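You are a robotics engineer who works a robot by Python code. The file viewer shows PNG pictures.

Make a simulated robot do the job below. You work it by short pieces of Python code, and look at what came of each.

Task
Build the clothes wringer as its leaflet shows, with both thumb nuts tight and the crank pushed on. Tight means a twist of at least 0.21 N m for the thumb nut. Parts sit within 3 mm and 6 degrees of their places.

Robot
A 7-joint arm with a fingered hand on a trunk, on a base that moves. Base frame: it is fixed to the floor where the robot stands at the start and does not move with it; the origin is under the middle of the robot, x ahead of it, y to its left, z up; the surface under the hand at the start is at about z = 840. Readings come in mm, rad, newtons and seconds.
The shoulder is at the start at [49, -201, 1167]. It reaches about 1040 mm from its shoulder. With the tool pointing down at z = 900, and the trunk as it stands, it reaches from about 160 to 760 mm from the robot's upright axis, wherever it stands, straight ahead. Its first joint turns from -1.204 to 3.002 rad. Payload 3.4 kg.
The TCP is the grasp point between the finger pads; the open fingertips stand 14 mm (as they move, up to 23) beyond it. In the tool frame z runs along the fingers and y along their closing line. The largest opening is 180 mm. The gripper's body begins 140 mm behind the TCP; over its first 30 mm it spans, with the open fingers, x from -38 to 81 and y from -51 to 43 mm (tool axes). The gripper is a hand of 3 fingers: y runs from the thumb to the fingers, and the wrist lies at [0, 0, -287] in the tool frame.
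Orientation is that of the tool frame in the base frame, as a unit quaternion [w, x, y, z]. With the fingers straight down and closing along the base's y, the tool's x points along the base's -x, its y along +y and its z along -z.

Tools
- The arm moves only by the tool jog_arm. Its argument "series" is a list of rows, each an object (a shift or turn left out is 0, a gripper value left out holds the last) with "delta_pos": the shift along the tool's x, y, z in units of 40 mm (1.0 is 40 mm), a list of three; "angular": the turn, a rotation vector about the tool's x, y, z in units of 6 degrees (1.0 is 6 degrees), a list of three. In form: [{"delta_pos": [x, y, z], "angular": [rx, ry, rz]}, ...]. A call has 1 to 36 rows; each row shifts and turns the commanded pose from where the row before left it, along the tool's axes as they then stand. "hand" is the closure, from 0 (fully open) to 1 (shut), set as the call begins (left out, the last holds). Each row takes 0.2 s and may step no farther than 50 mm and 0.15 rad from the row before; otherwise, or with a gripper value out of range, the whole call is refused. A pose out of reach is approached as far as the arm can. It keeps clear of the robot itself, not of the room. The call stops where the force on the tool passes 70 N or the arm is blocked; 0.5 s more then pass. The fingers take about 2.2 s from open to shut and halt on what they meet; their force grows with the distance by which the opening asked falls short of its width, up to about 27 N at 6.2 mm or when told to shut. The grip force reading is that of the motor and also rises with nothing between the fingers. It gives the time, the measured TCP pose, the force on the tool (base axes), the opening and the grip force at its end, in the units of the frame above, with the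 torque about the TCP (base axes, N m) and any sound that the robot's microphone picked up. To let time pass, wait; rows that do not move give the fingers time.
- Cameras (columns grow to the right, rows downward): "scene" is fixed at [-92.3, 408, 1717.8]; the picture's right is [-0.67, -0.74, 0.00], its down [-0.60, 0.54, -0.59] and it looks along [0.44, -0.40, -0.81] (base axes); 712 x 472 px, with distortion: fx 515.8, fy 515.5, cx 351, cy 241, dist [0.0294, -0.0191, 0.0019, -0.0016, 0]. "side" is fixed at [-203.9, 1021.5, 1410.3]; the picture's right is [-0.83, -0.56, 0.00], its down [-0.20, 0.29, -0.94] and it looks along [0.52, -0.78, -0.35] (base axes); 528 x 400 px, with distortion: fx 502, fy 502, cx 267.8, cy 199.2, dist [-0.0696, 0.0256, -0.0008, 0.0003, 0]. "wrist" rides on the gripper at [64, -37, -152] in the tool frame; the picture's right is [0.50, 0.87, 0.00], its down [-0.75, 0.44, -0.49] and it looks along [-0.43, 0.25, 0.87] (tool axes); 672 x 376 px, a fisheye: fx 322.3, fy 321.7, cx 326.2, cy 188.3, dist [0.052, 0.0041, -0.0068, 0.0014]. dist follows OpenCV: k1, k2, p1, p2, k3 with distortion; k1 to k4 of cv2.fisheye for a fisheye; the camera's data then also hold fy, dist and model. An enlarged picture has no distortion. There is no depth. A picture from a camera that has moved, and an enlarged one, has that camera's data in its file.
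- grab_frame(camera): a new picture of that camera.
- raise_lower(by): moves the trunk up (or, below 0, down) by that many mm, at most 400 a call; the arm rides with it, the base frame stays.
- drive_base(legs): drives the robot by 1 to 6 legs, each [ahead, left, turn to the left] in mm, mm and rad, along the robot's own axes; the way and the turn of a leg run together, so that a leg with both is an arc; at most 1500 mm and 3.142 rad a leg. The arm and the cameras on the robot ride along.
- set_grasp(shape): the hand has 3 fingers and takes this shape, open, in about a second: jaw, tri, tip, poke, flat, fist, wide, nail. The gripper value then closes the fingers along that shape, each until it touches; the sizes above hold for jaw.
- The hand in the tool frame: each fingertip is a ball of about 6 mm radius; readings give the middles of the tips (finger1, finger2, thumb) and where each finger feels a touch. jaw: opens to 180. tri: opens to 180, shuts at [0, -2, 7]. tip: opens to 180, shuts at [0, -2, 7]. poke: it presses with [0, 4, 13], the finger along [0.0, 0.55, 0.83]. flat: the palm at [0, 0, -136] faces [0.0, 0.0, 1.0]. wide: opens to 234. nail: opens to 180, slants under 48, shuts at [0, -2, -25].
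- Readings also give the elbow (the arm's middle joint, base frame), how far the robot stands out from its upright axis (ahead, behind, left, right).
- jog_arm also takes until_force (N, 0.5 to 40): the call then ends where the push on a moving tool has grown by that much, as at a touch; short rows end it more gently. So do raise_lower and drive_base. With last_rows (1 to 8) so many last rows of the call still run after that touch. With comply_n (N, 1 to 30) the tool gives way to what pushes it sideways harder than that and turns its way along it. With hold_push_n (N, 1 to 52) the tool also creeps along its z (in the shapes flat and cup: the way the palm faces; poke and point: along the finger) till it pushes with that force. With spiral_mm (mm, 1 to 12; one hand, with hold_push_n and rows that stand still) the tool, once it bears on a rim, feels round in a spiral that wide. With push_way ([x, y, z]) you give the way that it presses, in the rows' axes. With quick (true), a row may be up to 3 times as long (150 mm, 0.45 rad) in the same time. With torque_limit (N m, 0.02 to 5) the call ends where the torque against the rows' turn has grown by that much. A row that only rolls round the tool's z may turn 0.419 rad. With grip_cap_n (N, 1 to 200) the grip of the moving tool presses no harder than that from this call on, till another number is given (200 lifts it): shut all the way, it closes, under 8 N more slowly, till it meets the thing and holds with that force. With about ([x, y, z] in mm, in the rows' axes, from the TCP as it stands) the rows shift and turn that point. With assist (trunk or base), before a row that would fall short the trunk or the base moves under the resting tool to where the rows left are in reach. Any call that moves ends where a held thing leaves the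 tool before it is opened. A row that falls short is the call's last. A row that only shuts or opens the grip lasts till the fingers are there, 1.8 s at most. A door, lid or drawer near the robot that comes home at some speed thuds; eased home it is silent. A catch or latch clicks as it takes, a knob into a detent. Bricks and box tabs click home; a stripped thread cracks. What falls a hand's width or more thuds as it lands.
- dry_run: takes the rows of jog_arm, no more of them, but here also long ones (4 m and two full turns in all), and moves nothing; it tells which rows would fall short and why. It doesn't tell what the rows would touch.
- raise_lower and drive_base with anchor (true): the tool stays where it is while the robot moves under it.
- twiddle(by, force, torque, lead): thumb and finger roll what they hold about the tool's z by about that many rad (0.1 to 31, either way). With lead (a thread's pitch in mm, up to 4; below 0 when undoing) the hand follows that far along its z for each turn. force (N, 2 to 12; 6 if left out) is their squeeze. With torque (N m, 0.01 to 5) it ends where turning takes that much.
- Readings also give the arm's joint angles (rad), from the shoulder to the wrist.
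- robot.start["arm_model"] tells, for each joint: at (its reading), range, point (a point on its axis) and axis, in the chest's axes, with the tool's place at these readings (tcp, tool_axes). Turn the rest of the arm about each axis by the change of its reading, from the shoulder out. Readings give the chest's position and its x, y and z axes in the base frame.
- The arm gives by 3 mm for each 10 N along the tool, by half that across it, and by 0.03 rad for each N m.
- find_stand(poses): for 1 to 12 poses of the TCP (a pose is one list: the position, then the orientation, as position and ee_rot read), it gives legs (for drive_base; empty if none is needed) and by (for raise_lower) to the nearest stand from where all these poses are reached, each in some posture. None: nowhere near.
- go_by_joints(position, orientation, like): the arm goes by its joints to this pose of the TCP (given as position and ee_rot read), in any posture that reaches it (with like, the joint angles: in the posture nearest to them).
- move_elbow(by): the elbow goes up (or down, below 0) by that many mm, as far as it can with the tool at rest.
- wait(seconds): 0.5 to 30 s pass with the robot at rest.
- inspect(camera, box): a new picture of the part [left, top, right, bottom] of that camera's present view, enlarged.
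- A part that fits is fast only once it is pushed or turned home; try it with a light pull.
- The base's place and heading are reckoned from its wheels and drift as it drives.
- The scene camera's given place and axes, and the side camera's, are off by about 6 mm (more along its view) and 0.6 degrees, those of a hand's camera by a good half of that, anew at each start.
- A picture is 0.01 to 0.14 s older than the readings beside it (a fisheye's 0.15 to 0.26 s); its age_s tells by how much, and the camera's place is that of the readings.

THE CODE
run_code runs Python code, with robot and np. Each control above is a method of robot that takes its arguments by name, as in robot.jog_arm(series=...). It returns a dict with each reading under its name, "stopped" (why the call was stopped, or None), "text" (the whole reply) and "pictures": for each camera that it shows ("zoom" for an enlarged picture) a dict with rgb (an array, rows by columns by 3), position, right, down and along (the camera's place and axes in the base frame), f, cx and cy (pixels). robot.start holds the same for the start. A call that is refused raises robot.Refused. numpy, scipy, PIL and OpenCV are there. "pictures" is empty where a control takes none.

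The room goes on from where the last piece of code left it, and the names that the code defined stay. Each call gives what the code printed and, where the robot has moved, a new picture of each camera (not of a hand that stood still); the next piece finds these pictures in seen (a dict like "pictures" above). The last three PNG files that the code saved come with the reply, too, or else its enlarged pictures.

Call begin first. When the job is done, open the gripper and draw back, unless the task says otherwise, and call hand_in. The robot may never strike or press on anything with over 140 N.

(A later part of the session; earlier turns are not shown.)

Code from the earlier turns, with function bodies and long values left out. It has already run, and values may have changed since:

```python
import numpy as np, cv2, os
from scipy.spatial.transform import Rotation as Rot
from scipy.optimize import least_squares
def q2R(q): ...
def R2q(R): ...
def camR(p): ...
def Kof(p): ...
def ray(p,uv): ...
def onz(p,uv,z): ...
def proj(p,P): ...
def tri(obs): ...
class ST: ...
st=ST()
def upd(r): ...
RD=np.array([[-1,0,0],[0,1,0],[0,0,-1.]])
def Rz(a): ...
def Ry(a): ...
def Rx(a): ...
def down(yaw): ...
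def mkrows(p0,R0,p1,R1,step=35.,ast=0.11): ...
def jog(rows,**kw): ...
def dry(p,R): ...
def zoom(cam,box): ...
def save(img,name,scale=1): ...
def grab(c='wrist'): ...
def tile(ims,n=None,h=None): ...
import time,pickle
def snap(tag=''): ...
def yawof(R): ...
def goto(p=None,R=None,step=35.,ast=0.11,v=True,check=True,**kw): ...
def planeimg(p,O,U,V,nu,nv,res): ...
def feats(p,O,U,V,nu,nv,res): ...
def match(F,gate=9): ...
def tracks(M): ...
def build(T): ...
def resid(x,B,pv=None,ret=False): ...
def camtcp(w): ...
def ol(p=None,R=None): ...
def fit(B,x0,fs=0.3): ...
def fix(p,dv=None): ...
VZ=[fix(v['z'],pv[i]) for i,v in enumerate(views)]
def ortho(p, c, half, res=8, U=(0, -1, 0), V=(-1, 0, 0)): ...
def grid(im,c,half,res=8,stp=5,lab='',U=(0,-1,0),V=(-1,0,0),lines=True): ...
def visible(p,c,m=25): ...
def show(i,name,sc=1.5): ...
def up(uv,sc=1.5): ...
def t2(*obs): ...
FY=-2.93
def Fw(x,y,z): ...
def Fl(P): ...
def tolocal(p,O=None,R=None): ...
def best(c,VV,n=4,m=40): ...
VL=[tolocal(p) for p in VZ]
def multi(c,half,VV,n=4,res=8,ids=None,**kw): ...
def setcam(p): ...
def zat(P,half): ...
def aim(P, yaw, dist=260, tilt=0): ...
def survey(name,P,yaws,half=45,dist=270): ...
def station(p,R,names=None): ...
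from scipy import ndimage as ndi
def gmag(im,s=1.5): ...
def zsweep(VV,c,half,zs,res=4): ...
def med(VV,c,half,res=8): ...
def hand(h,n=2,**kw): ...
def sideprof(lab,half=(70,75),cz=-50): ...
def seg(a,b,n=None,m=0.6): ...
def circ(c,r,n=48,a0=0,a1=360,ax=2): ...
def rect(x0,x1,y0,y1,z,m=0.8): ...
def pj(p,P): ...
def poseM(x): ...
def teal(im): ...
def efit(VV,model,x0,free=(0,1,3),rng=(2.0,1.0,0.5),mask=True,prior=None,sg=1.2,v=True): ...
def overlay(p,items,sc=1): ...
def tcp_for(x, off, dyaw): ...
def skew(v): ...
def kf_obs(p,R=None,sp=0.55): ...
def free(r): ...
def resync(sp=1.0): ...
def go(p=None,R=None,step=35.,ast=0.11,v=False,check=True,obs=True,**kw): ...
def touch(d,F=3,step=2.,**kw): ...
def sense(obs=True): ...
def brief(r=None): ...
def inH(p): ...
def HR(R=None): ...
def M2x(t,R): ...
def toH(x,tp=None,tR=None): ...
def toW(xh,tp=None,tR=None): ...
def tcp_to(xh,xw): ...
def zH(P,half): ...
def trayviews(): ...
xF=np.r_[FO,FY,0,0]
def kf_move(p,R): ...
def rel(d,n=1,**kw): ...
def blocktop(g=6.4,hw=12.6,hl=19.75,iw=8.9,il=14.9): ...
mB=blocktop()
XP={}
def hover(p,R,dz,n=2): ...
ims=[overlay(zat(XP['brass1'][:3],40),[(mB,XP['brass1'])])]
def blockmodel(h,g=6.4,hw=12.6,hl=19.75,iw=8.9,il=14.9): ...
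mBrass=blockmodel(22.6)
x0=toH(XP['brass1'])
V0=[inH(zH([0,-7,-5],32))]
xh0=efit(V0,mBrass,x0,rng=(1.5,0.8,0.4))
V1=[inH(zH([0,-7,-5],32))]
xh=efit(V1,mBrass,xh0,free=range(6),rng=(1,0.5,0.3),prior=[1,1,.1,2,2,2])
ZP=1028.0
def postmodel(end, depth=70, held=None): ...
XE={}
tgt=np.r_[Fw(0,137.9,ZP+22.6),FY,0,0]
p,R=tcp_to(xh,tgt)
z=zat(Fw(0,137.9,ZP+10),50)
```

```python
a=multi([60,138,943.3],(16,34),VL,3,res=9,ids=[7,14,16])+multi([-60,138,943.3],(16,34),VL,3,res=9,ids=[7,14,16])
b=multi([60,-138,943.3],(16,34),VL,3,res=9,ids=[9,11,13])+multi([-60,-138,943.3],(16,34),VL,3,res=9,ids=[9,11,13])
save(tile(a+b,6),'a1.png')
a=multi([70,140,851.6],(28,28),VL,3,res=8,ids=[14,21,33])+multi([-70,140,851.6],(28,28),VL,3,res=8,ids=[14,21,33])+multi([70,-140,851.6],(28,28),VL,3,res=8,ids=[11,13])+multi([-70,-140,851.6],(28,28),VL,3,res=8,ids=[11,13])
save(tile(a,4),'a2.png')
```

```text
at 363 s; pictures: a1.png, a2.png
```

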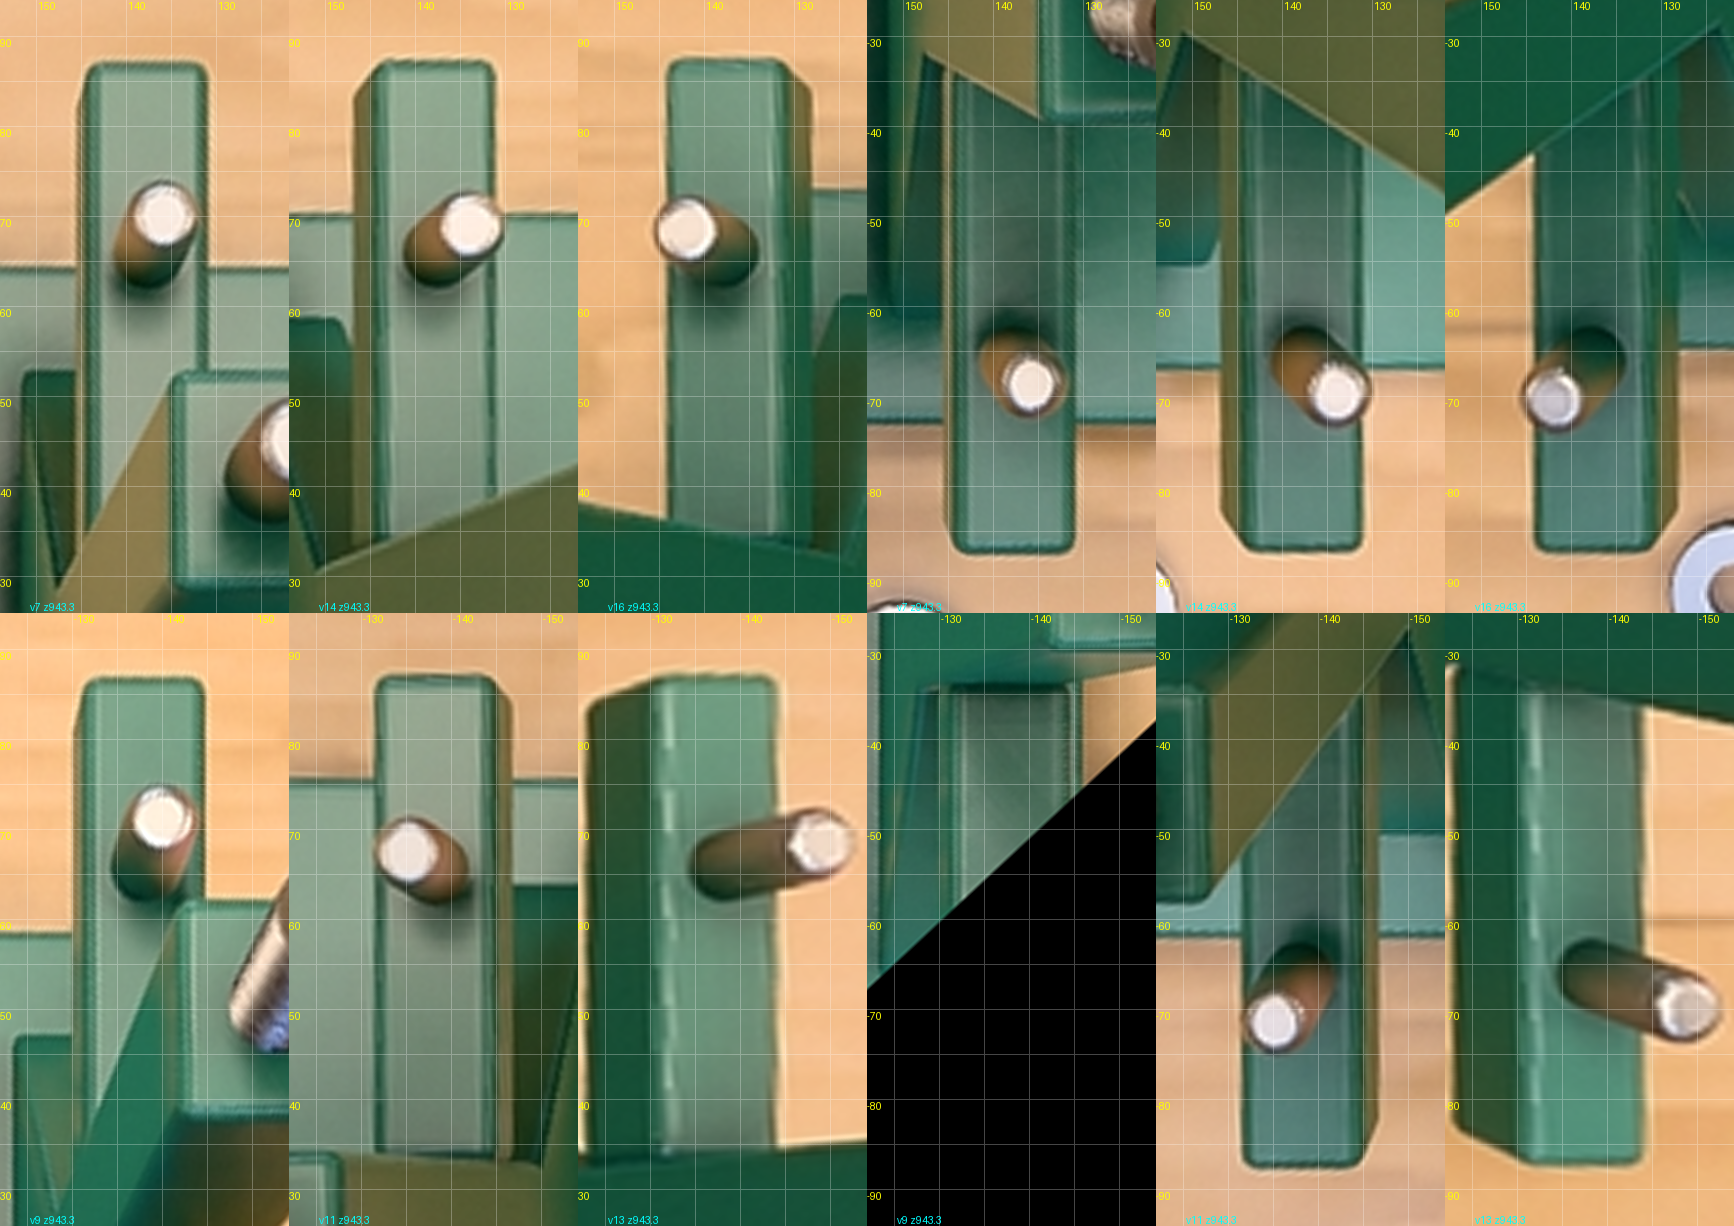

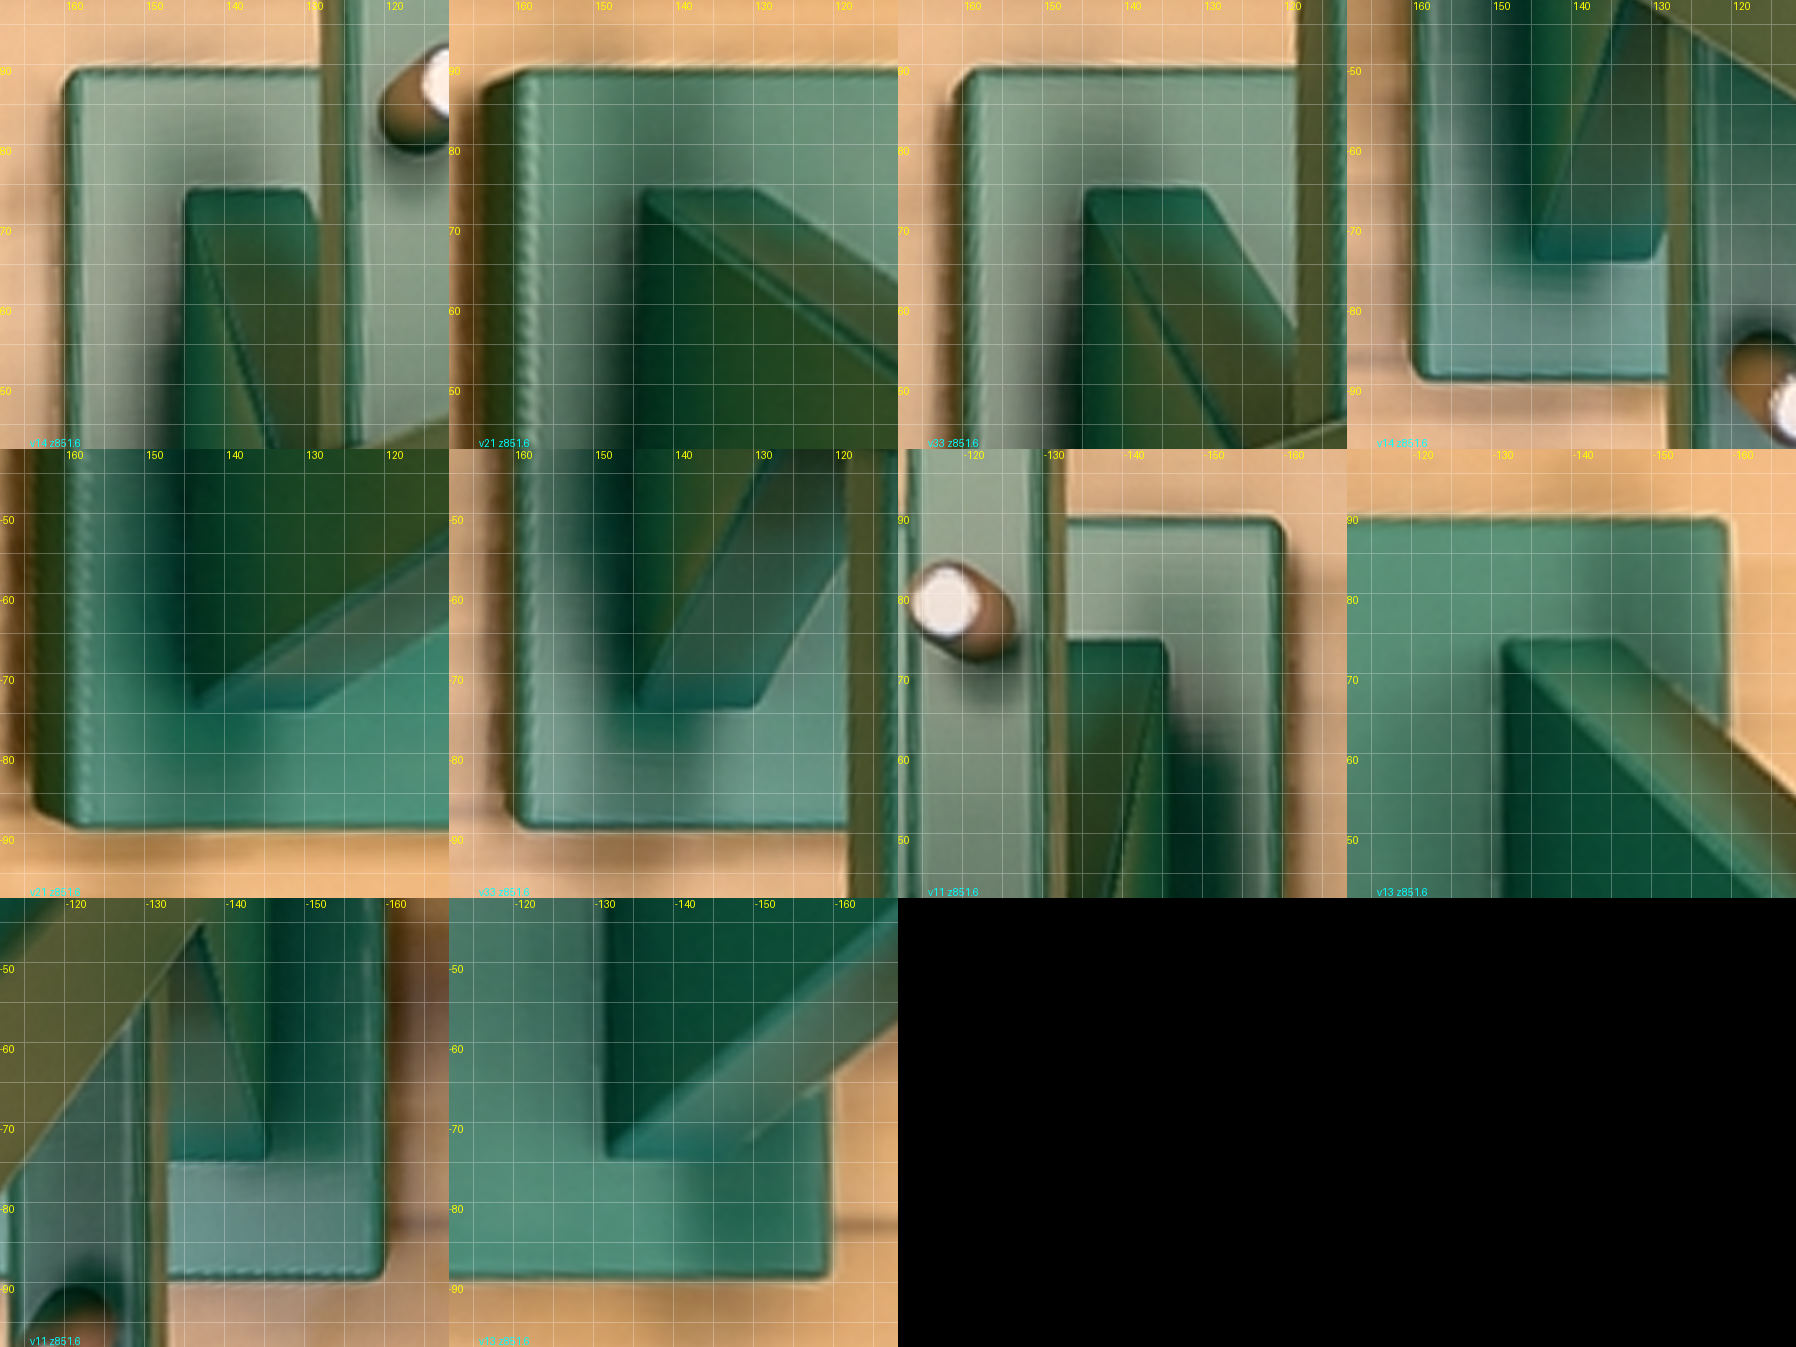

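```python
YE=137.75; ZP=1028.3
def Box(lo,hi,r=1.2,x=None,edges=True): 
    lo,hi=np.minimum(lo,hi).astype(float),np.maximum(lo,hi).astype(float); return dict(k='b',lo=lo,hi=hi,r=r,x=x,e=edges)
def Cyl(a,b,r,x=None,edges=True): return dict(k='c',a=np.array(a,float),b=np.array(b,float),r=r,x=x,e=edges)
FR=[Box([-89.6,-159.8,839.6],[89.6,159.8,851.6],1.5)]
for e in(1,-1):
    for sx in(1,-1):
        FR.append(Box([sx*15.7,e*YE-7.6,905],[sx*33.1,e*YE+7.6,ZP],1.2))
        FR.append(Box([sx*25,e*YE-6.75,931],[sx*87.3,e*YE+6.75,943.3],1.5))
        FR.append(Cyl([sx*66,e*YE,943.3],[sx*66,e*YE,956],3.75))
        FR.append(Cyl([sx*24.4,e*YE,ZP],[sx*24.4,e*YE,1049 if sx*e<0 else 1039.3],3.8))
    for k in range(8):
        FR.append(Box([-74.5+k*5.2,e*YE-7.6,851],[74.5-k*5.2,e*YE+7.6,851.6+8*(k+1)],0,edges=False))
PLACED=[Box([-29,-111,851],[29,111,875],0,edges=False)]
def sil(o,c,sp=1.5):
    t,R=poseM(o['x']) if o['x'] is not None else (np.zeros(3),np.eye(3)); c=R.T@(c-t); out=[]
    if o['k']=='b':
        lo=o['lo']+o['r'];hi=o['hi']-o['r']
        for ax in range(3):
            a,b=[k for k in range(3) if k!=ax]
            for sa in(0,1):
                for sb in(0,1):
                    pa=(lo,hi)[sa][a];pb=(lo,hi)[sb][b]; va=(c[a]-pa)*(2*sa-1)>0; vb=(c[b]-pb)*(2*sb-1)>0
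                    if va==vb: continue
                    d=np.array([c[a]-pa,c[b]-pb]); n=np.array([-d[1],d[0]])/np.linalg.norm(d)
                    if n@np.array([2*sa-1,2*sb-1])<0: n=-n
                    A=np.zeros(3);A[a]=pa+n[0]*o['r'];A[b]=pb+n[1]*o['r'];B_=A.copy();A[ax]=lo[ax];B_[ax]=hi[ax]
                    if hi[ax]-lo[ax]>2: out.append(seg(A,B_,n=max(2,int((hi[ax]-lo[ax])/sp)),m=0.5))
    else:
        u=o['b']-o['a'];L=np.linalg.norm(u);u/=L; d=c-o['a']; d-=u*(d@u); D=np.linalg.norm(d); d/=D; n=np.cross(u,d); s_=o['r']/D
        if s_<1:
            for sg in(-1,1):
                off=o['r']*(s_*d+sg*np.sqrt(1-s_*s_)*n); out.append(seg(o['a']+off,o['b']+off,n=max(2,int(L/sp*1.5)),m=0.8))
    if not out: return np.zeros((0,6))
    m=np.vstack(out); return np.c_[m[:,:3]@R.T+t,m[:,3:]@R.T]
def hidden(o,c,P,grow=0.0):
    t,R=poseM(o['x']) if o['x'] is not None else (np.zeros(3),np.eye(3)); c=R.T@(c-t); P=(P-t)@R; d=P-c; L=np.linalg.norm(d,axis=1); d=d/L[:,None]
    if o['k']=='b':
        with np.errstate(divide='ignore',invalid='ignore'):
            t1=(o['lo']-grow-c)/d;t2=(o['hi']+grow-c)/d
        tn=np.minimum(t1,t2).max(1);tf=np.maximum(t1,t2).min(1); return (tn<tf)&(tn<L-0.3)&(tf>0)
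    n=max(2,int(np.linalg.norm(o['b']-o['a'])/(o['r']*0.4))); C=np.linspace(o['a'],o['b'],n)-c; s_=d@C.T; dd=np.sqrt(np.maximum((C**2).sum(1)[None]-s_**2,0))
    return ((dd<o['r']+grow)&(s_<L[:,None]+0.3)&(s_>0)).any(1)
def fingers_occ(tips=None):
    o=[]
    for tp in (tips or st.r['fingertips']):
        T_=RD@np.array(tp); rr=np.hypot(T_[0],T_[1]); u=np.array([T_[0],T_[1],0])/rr; zz=np.array([0,0,1.]); nail=T_[2]>5
        k1=u*min(rr+(42 if nail else 28),max(rr-8,75))+zz*(T_[2]+(25 if nail else 40)); k2=u*(85 if nail else 66 if rr<45 else 76)+zz*(92 if nail else 82); k3=u*25+zz*150
        o+=[Cyl(T_+u*7+zz*1,T_+u*7+zz*1+(k1-T_)*0.3,15.5),Cyl(T_,k1,10),Cyl(k1,k2,14),Cyl(k2,k3,14)]
    return o
def xf(objs,x):
    o2=[]
    for o in objs:
        o=dict(o)
        if o['x'] is None: o['x']=np.array(x,float)
        else:
            t,R=poseM(x);t1,R1=poseM(o['x']);o['x']=M2x(t+R@t1,R@R1)
        o2.append(o)
    return o2
def visedges(objs,c,occ=(),sp=1.5):
    out=[]
    for i,o in enumerate(objs):
        if not o['e']: continue
        m=sil(o,c,sp)
        if not len(m): continue
        h=np.zeros(len(m),bool)
        for j,o2 in enumerate(objs):
            if j!=i: h|=hidden(o2,c,m[:,:3],0.0)
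        for o2 in occ: h|=hidden(o2,c,m[:,:3],1.0)
        out.append(m[~h])
    return np.vstack(out)
def blockocc(h,x,pin=False): return xf([Box([-19.8,8.8,-h],[19.8,12.7,0],0),Box([-19.8,-8.8,-h],[19.8,-12.7,0],0),Box([-15,-9,-h],[15,9,0],0)]+([Cyl([0,0,0],[0,0,11],4)] if pin else []),x)
def locate(held=(),pts=None,name=None,v=True,obs=True,extra=()):
    """fit the frame in the hand's frame; corrects st.fp, st.fR"""
    if pts is None:
        e=1 if Fl(st.fp)[1]>0 else -1; pts=[(Fw(0,e*YE,1020),48),(Fw(0,e*YE*0.9,930),125)]
    VV=[inH(zat(P,h)) for P,h in pts]+[inH(x) for x in extra]
    objs=xf(FR+PLACED,toH(xF)); occ=fingers_occ()+list(held)
    mo=visedges(objs,VV[0]['position'],occ); mo=mo[(mo[:,:3]-VV[0]['position'])@VV[0]['along']>30]
    d=efit(VV,mo,np.zeros(6),free=range(6),rng=(1.6,0.8,0.45),mask=False,prior=np.array([.7,.7,.7,.12,.12,.12])/4,v=v)
    t,Rr=poseM(d); H=HR(st.fR); Hn=H@Rr.T; pn=st.fp-Hn@t
    st.fp=pn; st.fR=Hn@RD; st.w=setcam(st.w); st.VV=VV; st.mo=(mo,d)
    if obs and free(st.r): st.P[:3,:3]+=np.eye(3)*0.3; st.P[3:,3:]+=np.eye(3)*4e-6; kf_vis()
    if name: save(tile([overlay(q,[(mo,d)]) for q in VV],2,800),name)
    return VV
def kf_vis():
    z=np.r_[st.fp-st.cp,Rot.from_matrix(st.fR@st.cR.T).as_rotvec()]; N=np.diag([.15**2,.15**2,.3**2]+[0.002**2]*3)
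    K=st.P@np.linalg.inv(st.P+N); d=K@z; st.P=(np.eye(6)-K)@st.P; st.cp=st.cp+d[:3]; st.cR=Rot.from_rotvec(d[3:]).as_matrix()@st.cR
t0=time.time(); print(st.fp-p); VV=locate(blockocc(22.6,xh),name='a1.png'); print(st.fp-p,time.time()-t0)
```

```text
[-0.95  1.36 26.13]
fit [-1.53  0.11  1.81 -0.    0.05 -0.23] n 729 med 0.10 in 0.79
[ 0.56  1.15 24.31] 2.7413089275360107
at 363 s; pictures: a1.png
```

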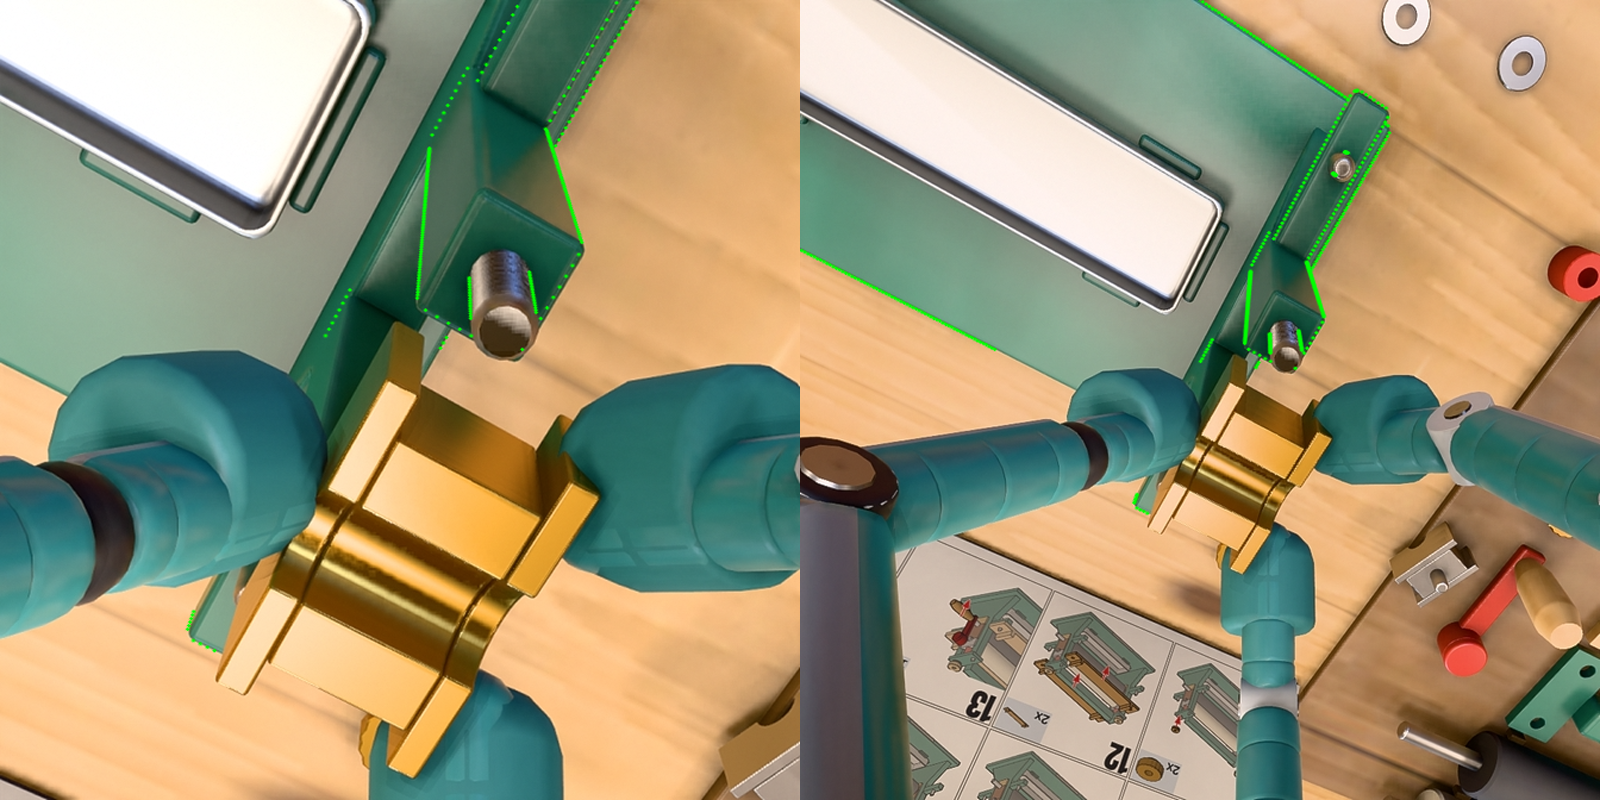

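```python
def locate(held=(),pts=None,name=None,v=True,obs=True,extra=()):
    if pts is None:
        e=1 if Fl(st.fp)[1]>0 else -1; pts=[(Fw(0,e*YE,1020),48),(Fw(0,e*YE*0.9,930),125)]
    if free(st.r): st.fp[2]=(st.fp[2]+st.cp[2])/2; st.w=setcam(st.w)
    VV=[inH(zat(P,h)) for P,h in pts]+[inH(x) for x in extra]
    objs=xf(FR+PLACED,toH(xF)); occ=fingers_occ()+list(held)
    mo=visedges(objs,VV[0]['position'],occ); mo=mo[(mo[:,:3]-VV[0]['position'])@VV[0]['along']>30]
    d=efit(VV,mo,np.zeros(6),free=range(6),rng=(1.6,0.8,0.45),mask=False,prior=np.array([.5,.5,.02,.02,.02,.02]),v=v)
    t,Rr=poseM(d); H=HR(st.fR); Hn=H@Rr.T; pn=st.fp-Hn@t
    st.fp=pn; st.fR=Hn@RD; st.w=setcam(st.w); st.VV=VV; st.mo=(mo,d)
    if obs and free(st.r): st.P[:2,:2]+=np.eye(2)*0.2; st.P[3:,3:]+=np.eye(3)*4e-6; kf_vis()
    if name: save(tile([overlay(q,[(mo,d)]) for q in VV],2,800),name)
    return VV
def kf_vis():
    z=np.r_[st.fp-st.cp,Rot.from_matrix(st.fR@st.cR.T).as_rotvec()]; N=np.diag([.15**2,.15**2,1.5**2]+[0.002**2]*3)
    K=st.P@np.linalg.inv(st.P+N); d=K@z; st.P=(np.eye(6)-K)@st.P; st.cp=st.cp+d[:3]; st.cR=Rot.from_rotvec(d[3:]).as_matrix()@st.cR
def held_rel(xh):
    xw=toW(xh); return np.r_[Fl(xw[:3]),xw[3]-FY,xw[4:]]
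st.cp[2]=p[2]+26.3; st.P[2,2]=0.5
def measure_block(mod,h,xh,name=None,pin=False):
    sense(); z=inH(zH([0,-7,xh[2]-h/2+3],34 if h<30 else 40))
    xh=efit([z],mod,xh,free=range(6),rng=(0.8,0.5,0.3),prior=[1,1,.02,2,.3,.3])
    locate(blockocc(h,xh,pin))
    t,R=poseM(toW(xh)); print('rel',held_rel(xh),'bottom',Fl(t+R@[0,0,-h]))
    if name: save(tile([overlay(st.VV[0],[st.mo,(mod,xh)]),overlay(z,[st.mo,(mod,xh)])],2,800),name)
    return xh
xh=measure_block(mBrass,22.6,xh)
tgt=np.r_[Fw(0,YE,ZP+22.6),FY,0,0]; p,R=tcp_to(xh,tgt)
go(p+[0,0,24],R,obs=False); r=touch([0,0,-19],2.5,3)
xh=measure_block(mBrass,22.6,xh,'a1.png'); brief()
```

```text
fit [ 0.38 -7.41  2.71  0.13  0.12 -0.14] n 216 med 0.09 in 0.95
fit [-1.04  0.4   1.43 -0.   -0.   -0.17] n 726 med 0.12 in 0.75
rel [   0.37  138.67 1075.36   -0.53   -0.2     0.12] bottom [   0.33  138.59 1052.76]
fit [ 0.36 -7.4   2.71  0.18  0.1  -0.11] n 211 med 0.10 in 0.95
fit [-0.48 -0.14  1.54  0.   -0.07 -0.2 ] n 712 med 0.10 in 0.78
rel [   0.46  137.83 1055.08    0.21    0.34   -0.16] bottom [   0.52  137.96 1032.48]
t 367.1 pos [468.4, -257.3, 1055.0] cp [ 469.09 -257.67 1053.42] yaw -2.9 z [0.006, 0.002, -1.0] F [-0.12, -0.25, -1.32] T [0.02, -0.03, -0.01] w 32.5 g 9.2 stop  {'touch': [[15.1, 4.4, 6.4], [-15.1, 5.9, 5.8], [0.3, -21.5, 7.4]]}
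at 367 s; pictures: scene, wrist, side, a1.png
```

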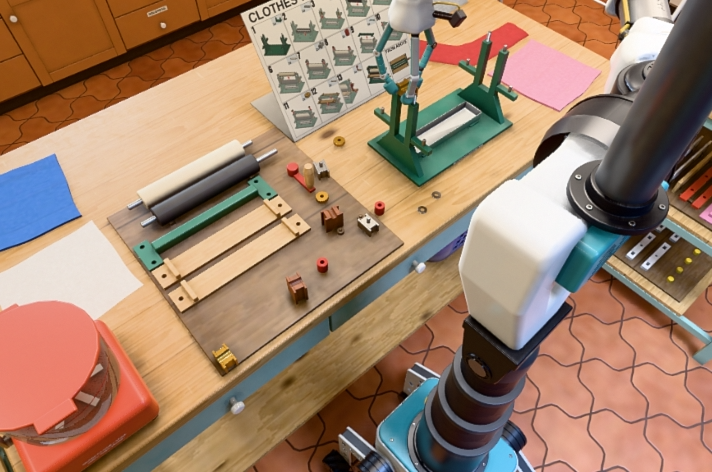

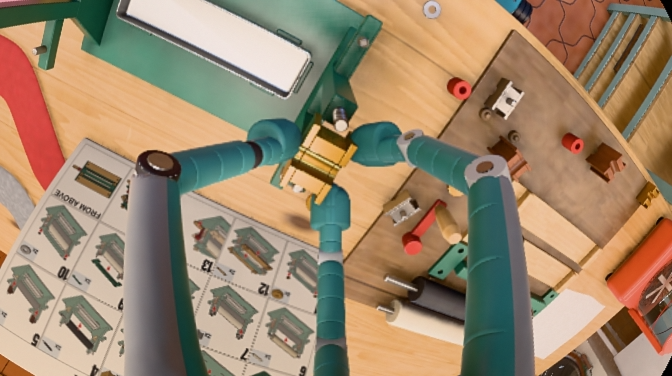

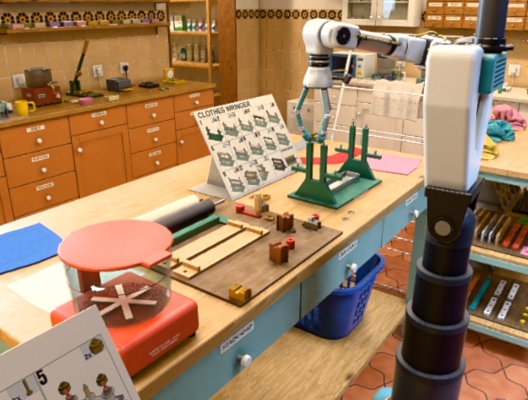

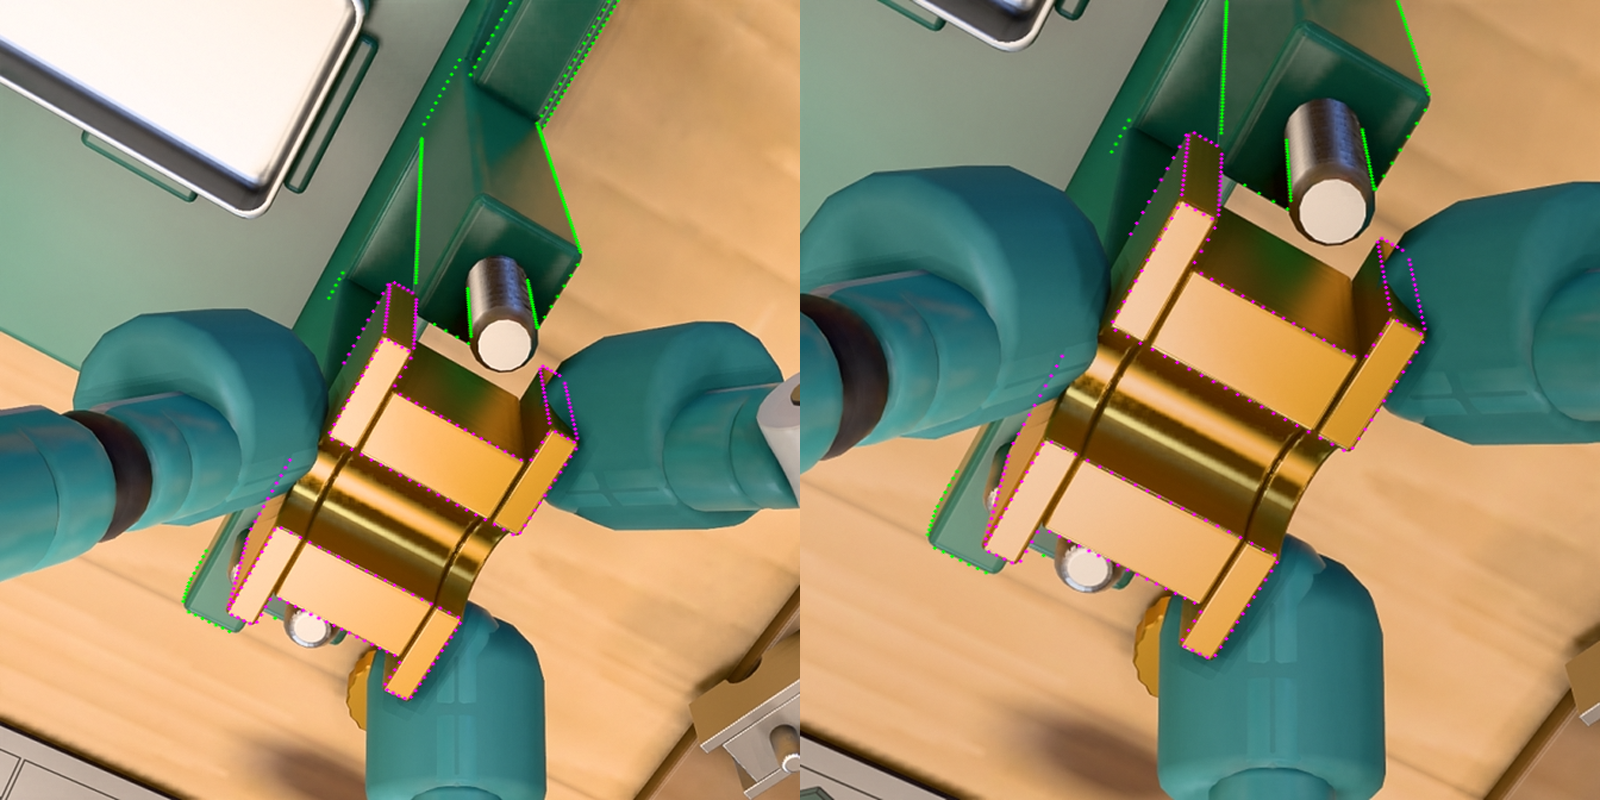

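```python
def efit(VV,model,x0,free=(0,1,3),rng=(2.0,1.0,0.5),mask=True,prior=None,sg=1.2,v=True,xp=None):
    x=np.array(x0,float); free=list(free); G=[]; xp=np.array(x0 if xp is None else xp,float)
    for p in VV:
        f=p['rgb'].astype(np.float32); G.append((np.stack([ndi.gaussian_filter(f[...,k],sg) for k in range(3)],-1),teal(p['rgb']) if mask else None))
    for rg in rng:
        t,R=poseM(x); D=[]
        for p,(f,mk) in zip(VV,G):
            mo=model(p,x) if callable(model) else model
            P=mo[:,:3]@R.T+t; Tn=mo[:,3:6]@R.T; u=pj(p,P); tt=pj(p,P+0.1*Tn)-u; tt/=np.linalg.norm(tt,axis=1,keepdims=True)+1e-9; nn=np.c_[-tt[:,1],tt[:,0]]
            sc=p['f']/np.percentile((P-p['position'])@p['along'],30); ss=np.arange(-rg*sc-1,rg*sc+1.01,0.5)
            Q=u[:,None]+ss[None,:,None]*nn[:,None]; H,W=f.shape[:2]
            ok=(Q[...,0].min(1)>1)&(Q[...,0].max(1)<W-2)&(Q[...,1].min(1)>1)&(Q[...,1].max(1)<H-2)
            Q=np.clip(Q,0,1000)
            pr=np.stack([ndi.map_coordinates(f[...,k],[Q[...,1],Q[...,0]],order=1,mode='nearest') for k in range(3)],-1)
            g=np.linalg.norm(np.gradient(pr,axis=1),axis=2)*2; gw=g*np.exp(-0.5*(ss/(rg*sc*1.0))**2)
            j=gw.argmax(1); ii=np.arange(len(j)); ok&=(j>0)&(j<len(ss)-1)&(g[ii,j]>2.5); j=np.clip(j,1,len(ss)-2)
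            a,b,c=g[ii,j-1],g[ii,j],g[ii,j+1]; off=ss[j]+0.5*np.clip((a-c)/(2*(a-2*b+c)-1e-6),-1,1)
            e=u+off[:,None]*nn
            if mk is not None: ok&=~mk[np.clip(e[:,1].astype(int),0,H-1),np.clip(e[:,0].astype(int),0,W-1)]
            D.append((p,mo[ok,:3],e[ok],nn[ok],sc))
        fs=max(0.12,rg/5)
        def raw(y):
            xx=x.copy(); xx[free]=y; t,R=poseM(xx)
            return np.concatenate([((pj(p,P@R.T+t)-e)*nn).sum(1)/sc for p,P,e,nn,sc in D if len(P)])
        def res(y):
            o=raw(y); o=np.sign(o)*fs*np.sqrt(np.log1p((o/fs)**2))/0.12*np.sqrt(min(1,20/len(o)))   # about 20 independent edges
            return o if prior is None else np.r_[o,(y-xp[free])/np.array(prior)]
        s_=least_squares(res,x[free]+1e-4,diff_step=None,x_scale=1.0); x[free]=s_.x
    o=raw(x[free]); st.q=np.mean(np.abs(o)<0.25)
    if v: print('fit',x,'n',len(o),'med %.2f'%np.median(np.abs(o)),'in %.2f'%st.q)
    return x
def locate(held=(),pts=None,name=None,v=True,obs=True,extra=()):
    if pts is None:
        e=1 if Fl(st.fp)[1]>0 else -1; pts=[(Fw(0,e*YE,1020),48),(Fw(0,e*YE*0.9,930),125)]
    if free(st.r): st.fp[2]=(st.fp[2]+st.cp[2])/2; st.w=setcam(st.w)
    VV=[inH(zat(P,h)) for P,h in pts]+[inH(x) for x in extra]
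    objs=xf(FR+PLACED,toH(xF)); occ=fingers_occ()+list(held)
    mo=visedges(objs,VV[0]['position'],occ); mo=mo[(mo[:,:3]-VV[0]['position'])@VV[0]['along']>30]
    d=efit(VV,mo,np.zeros(6),free=range(6),rng=(1.6,0.8,0.45),mask=False,prior=np.array([1,1,.3,.1,.1,.1]),v=v)
    t,Rr=poseM(d); H=HR(st.fR); Hn=H@Rr.T; pn=st.fp-Hn@t
    st.fp=pn; st.fR=Hn@RD; st.w=setcam(st.w); st.VV=VV; st.mo=(mo,d)
    if obs and free(st.r): st.P[:2,:2]+=np.eye(2)*0.2; st.P[3:,3:]+=np.eye(3)*4e-6; kf_vis()
    if name: save(tile([overlay(q,[(mo,d)]) for q in VV],2,800),name)
    return VV
def measure_block(mod,h,xh,name=None,pin=False):
    sense(); z=inH(zH([0,-7,xh[2]-h/2+3],34 if h<30 else 40))
    xh=efit([z],mod,xh,free=range(6),rng=(0.8,0.5,0.3),prior=[1,1,.1,2,.5,.5])
    locate(blockocc(h,xh,pin))
    t,R=poseM(toW(xh)); print('rel',held_rel(xh),'bottom',Fl(t+R@[0,0,-h]))
    if name: save(tile([overlay(st.VV[0],[st.mo,(mod,xh)]),overlay(z,[st.mo,(mod,xh)])],2,800),name)
    return xh
st.cp[2]=1054.2
xh=measure_block(mBrass,22.6,xh)
p,R=tcp_to(xh,tgt); go(p+[0,0,4],R,obs=False)
xh=measure_block(mBrass,22.6,xh)
r=touch([0,0,-14],2.5,1); brief(); sense(); brief()
save(tile([zat(Fw(0,YE,1020),45)['rgb'],zoom('side',[285,115,345,175])['rgb']],2,672),'a1.png')
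```

```text
fit [ 0.35 -7.4   2.71  0.17  0.08 -0.1 ] n 206 med 0.10 in 0.95
fit [-0.07  0.17  0.16  0.03 -0.07 -0.07] n 703 med 0.12 in 0.69
rel [   0.04  137.5  1056.75    0.17    0.32   -0.28] bottom [   0.15  137.63 1034.15]
fit [ 0.37 -7.39  2.71  0.18  0.08 -0.11] n 205 med 0.10 in 0.96
fit [-0.91 -0.17  0.25  0.01 -0.05 -0.04] n 732 med 0.12 in 0.84
rel [   0.11  138.26 1054.31    0.12   -0.01    0.16] bottom [   0.04  138.26 1031.71]
t 372.0 pos [467.5, -256.4, 1038.9] cp [ 468.75 -257.26 1038.01] yaw -3.0 z [-0.004, -0.002, -1.0] F [-0.1, 1.4, -1.5] T [0.03, 0.01, -0.01] w 32.5 g 8.9 stop  {'touch': [[15.3, 4.9, 6.0], [-15.0, 5.0, 5.9], [0.5, -21.5, 7.1]]}
t 372.5 pos [467.5, -256.9, 1038.9] cp [ 468.39 -257.32 1038.38] yaw -3.0 z [-0.004, -0.002, -1.0] F [0.24, -0.9, -1.01] T [0.01, -0.03, -0.02] w 28.6 g 9.6 stop  {'touch': [[9.8, 5.3, 4.8], [-8.8, 5.3, 4.8], [0.3, -20.0, 6.9]]}
at 373 s; pictures: scene, wrist, side, a1.png
```

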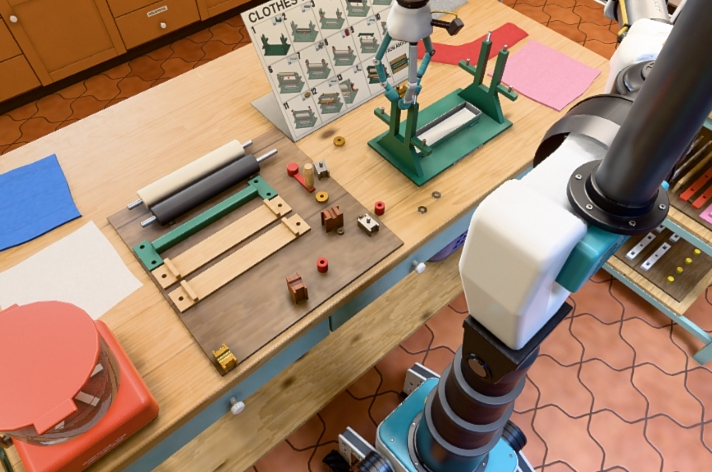

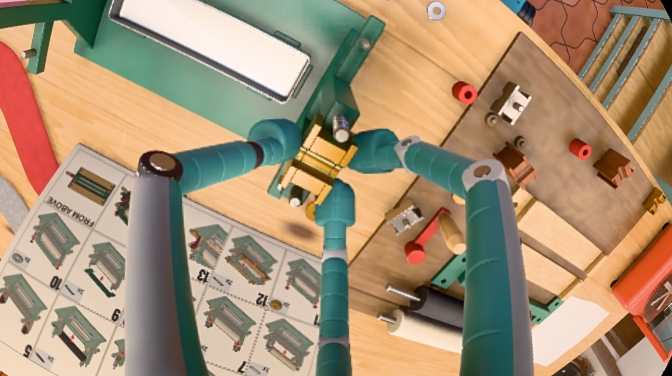

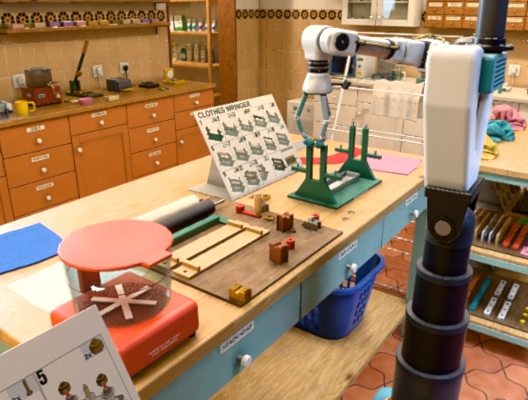

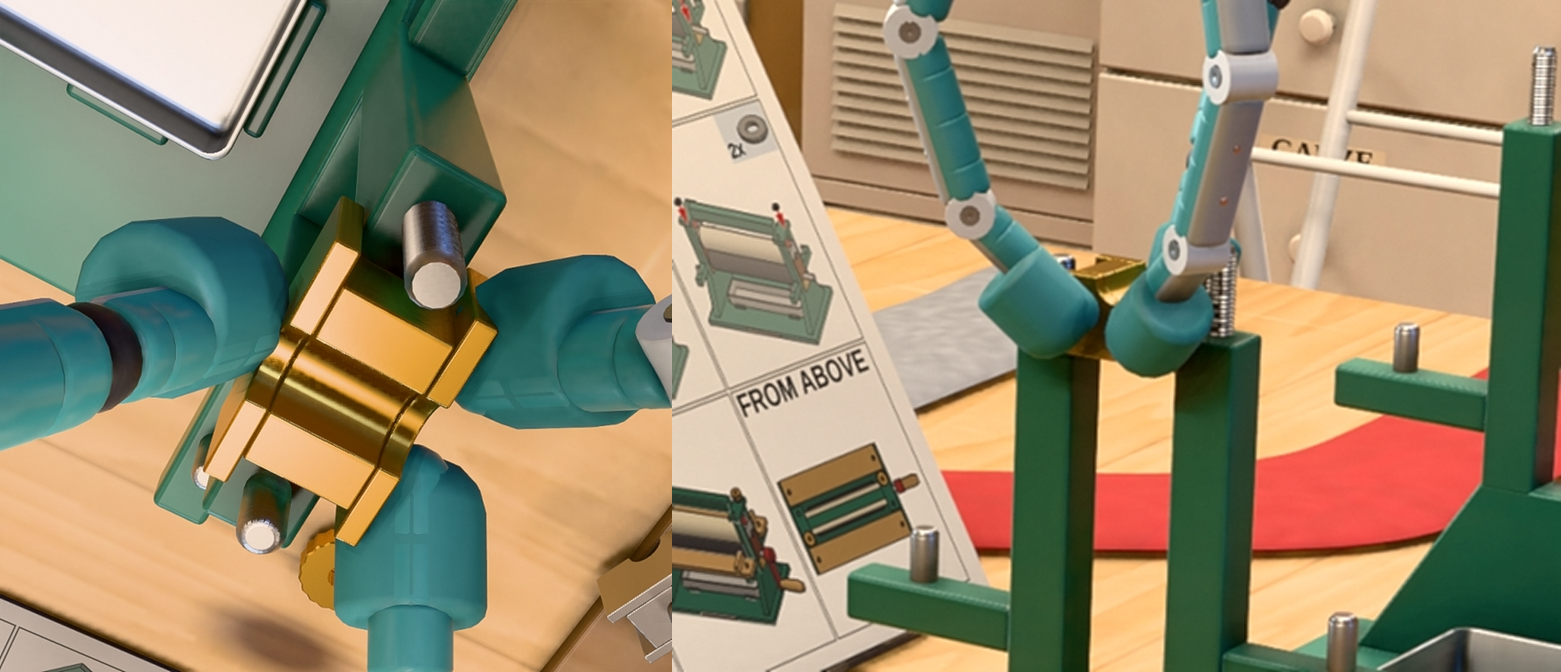

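```python
hand(1,1,grip_cap_n=7); brief()
seat=np.r_[Fw(0,YE,915.6+22.6),FY,0,0]; ps,_=tcp_to(xh,seat); print(ps)
for z in (1000,965,942):
    r=touch([p[0]-st.cp[0],p[1]-st.cp[1],z-st.cp[2]],4,4); brief()
    if r['stopped']: break
    if free(r): kf_obs(st.p,st.R)
if not r['stopped']:
    r=touch([0,0,-12],4,1.5); brief()
sense(); brief()
save(tile([zH([0,-7,-10],45)['rgb'],zoom('side',[285,140,345,200])['rgb']],2,672),'a1.png')
```

```text
t 373.3 pos [467.4, -256.5, 1039.0] cp [ 468.39 -257.32 1038.38] yaw -3.0 z [-0.004, -0.002, -1.0] F [0.55, -0.16, -1.47] T [0.02, 0.01, 0.0] w 30.8 g 6.7 stop  {'touch': [[10.7, 5.5, 4.5], [-11.1, 5.0, 4.9], [0.1, -21.1, 7.6]]}
[ 468.66 -257.73  935.48]
t 375.9 pos [467.5, -256.6, 1000.5] cp [ 468.67 -257.72 1000.  ] yaw -3.0 z [-0.004, -0.002, -1.0] F [0.5, -0.2, -1.1] T [-0.01, -0.01, 0.02] w 29.7 g 7.2 stop  {'touch': [[10.3, 5.8, 5.1], [-9.8, 5.8, 5.4], [0.5, -19.4, 6.9]]}
t 378.3 pos [469.8, -258.4, 965.7] cp [ 468.67 -257.72  965.  ] yaw -3.0 z [-0.004, -0.002, -1.0] F [-0.2, -0.4, -1.0] T [-0.01, -0.01, -0.01] w 29.8 g 7.3 stop  {'touch': [[10.2, 5.6, 5.6], [-9.7, 6.1, 5.1], [-0.1, -20.2, 8.0]]}
t 379.9 pos [467.6, -257.9, 942.1] cp [ 468.67 -257.72  942.  ] yaw -3.0 z [-0.004, -0.002, -1.0] F [1.3, -0.9, -0.7] T [-0.01, -0.04, 0.02] w 30.9 g 6.4 stop  {'touch': [[10.8, 6.0, 5.2], [-10.1, 6.5, 5.2], [0.0, -20.2, 7.0]]}
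t 382.2 pos [467.7, -257.9, 934.3] cp [ 468.14 -257.81  934.3 ] yaw -3.0 z [-0.004, -0.002, -1.0] F [-0.1, 0.6, 0.0] T [-0.03, -0.02, 0.02] w 31.2 g 7.3 stop stopped in row 8: the force on the tool changed by as much a {'touch': [[10.0, 7.1, 5.3], [-10.3, 5.8, 3.8], [0.6, -20.2, 7.7]]}
t 382.8 pos [467.6, -257.8, 934.0] cp [ 467.93 -258.16  933.34] yaw -3.0 z [-0.004, -0.002, -1.0] F [0.3, -0.6, 1.11] T [-0.03, 0.04, -0.04] w 31.3 g 6.6 stop  {'touch': [[9.9, 6.7, 4.9], [-9.9, 5.8, 3.6], [0.0, -19.4, 6.9]]}
at 383 s; pictures: scene, wrist, side, a1.png
```

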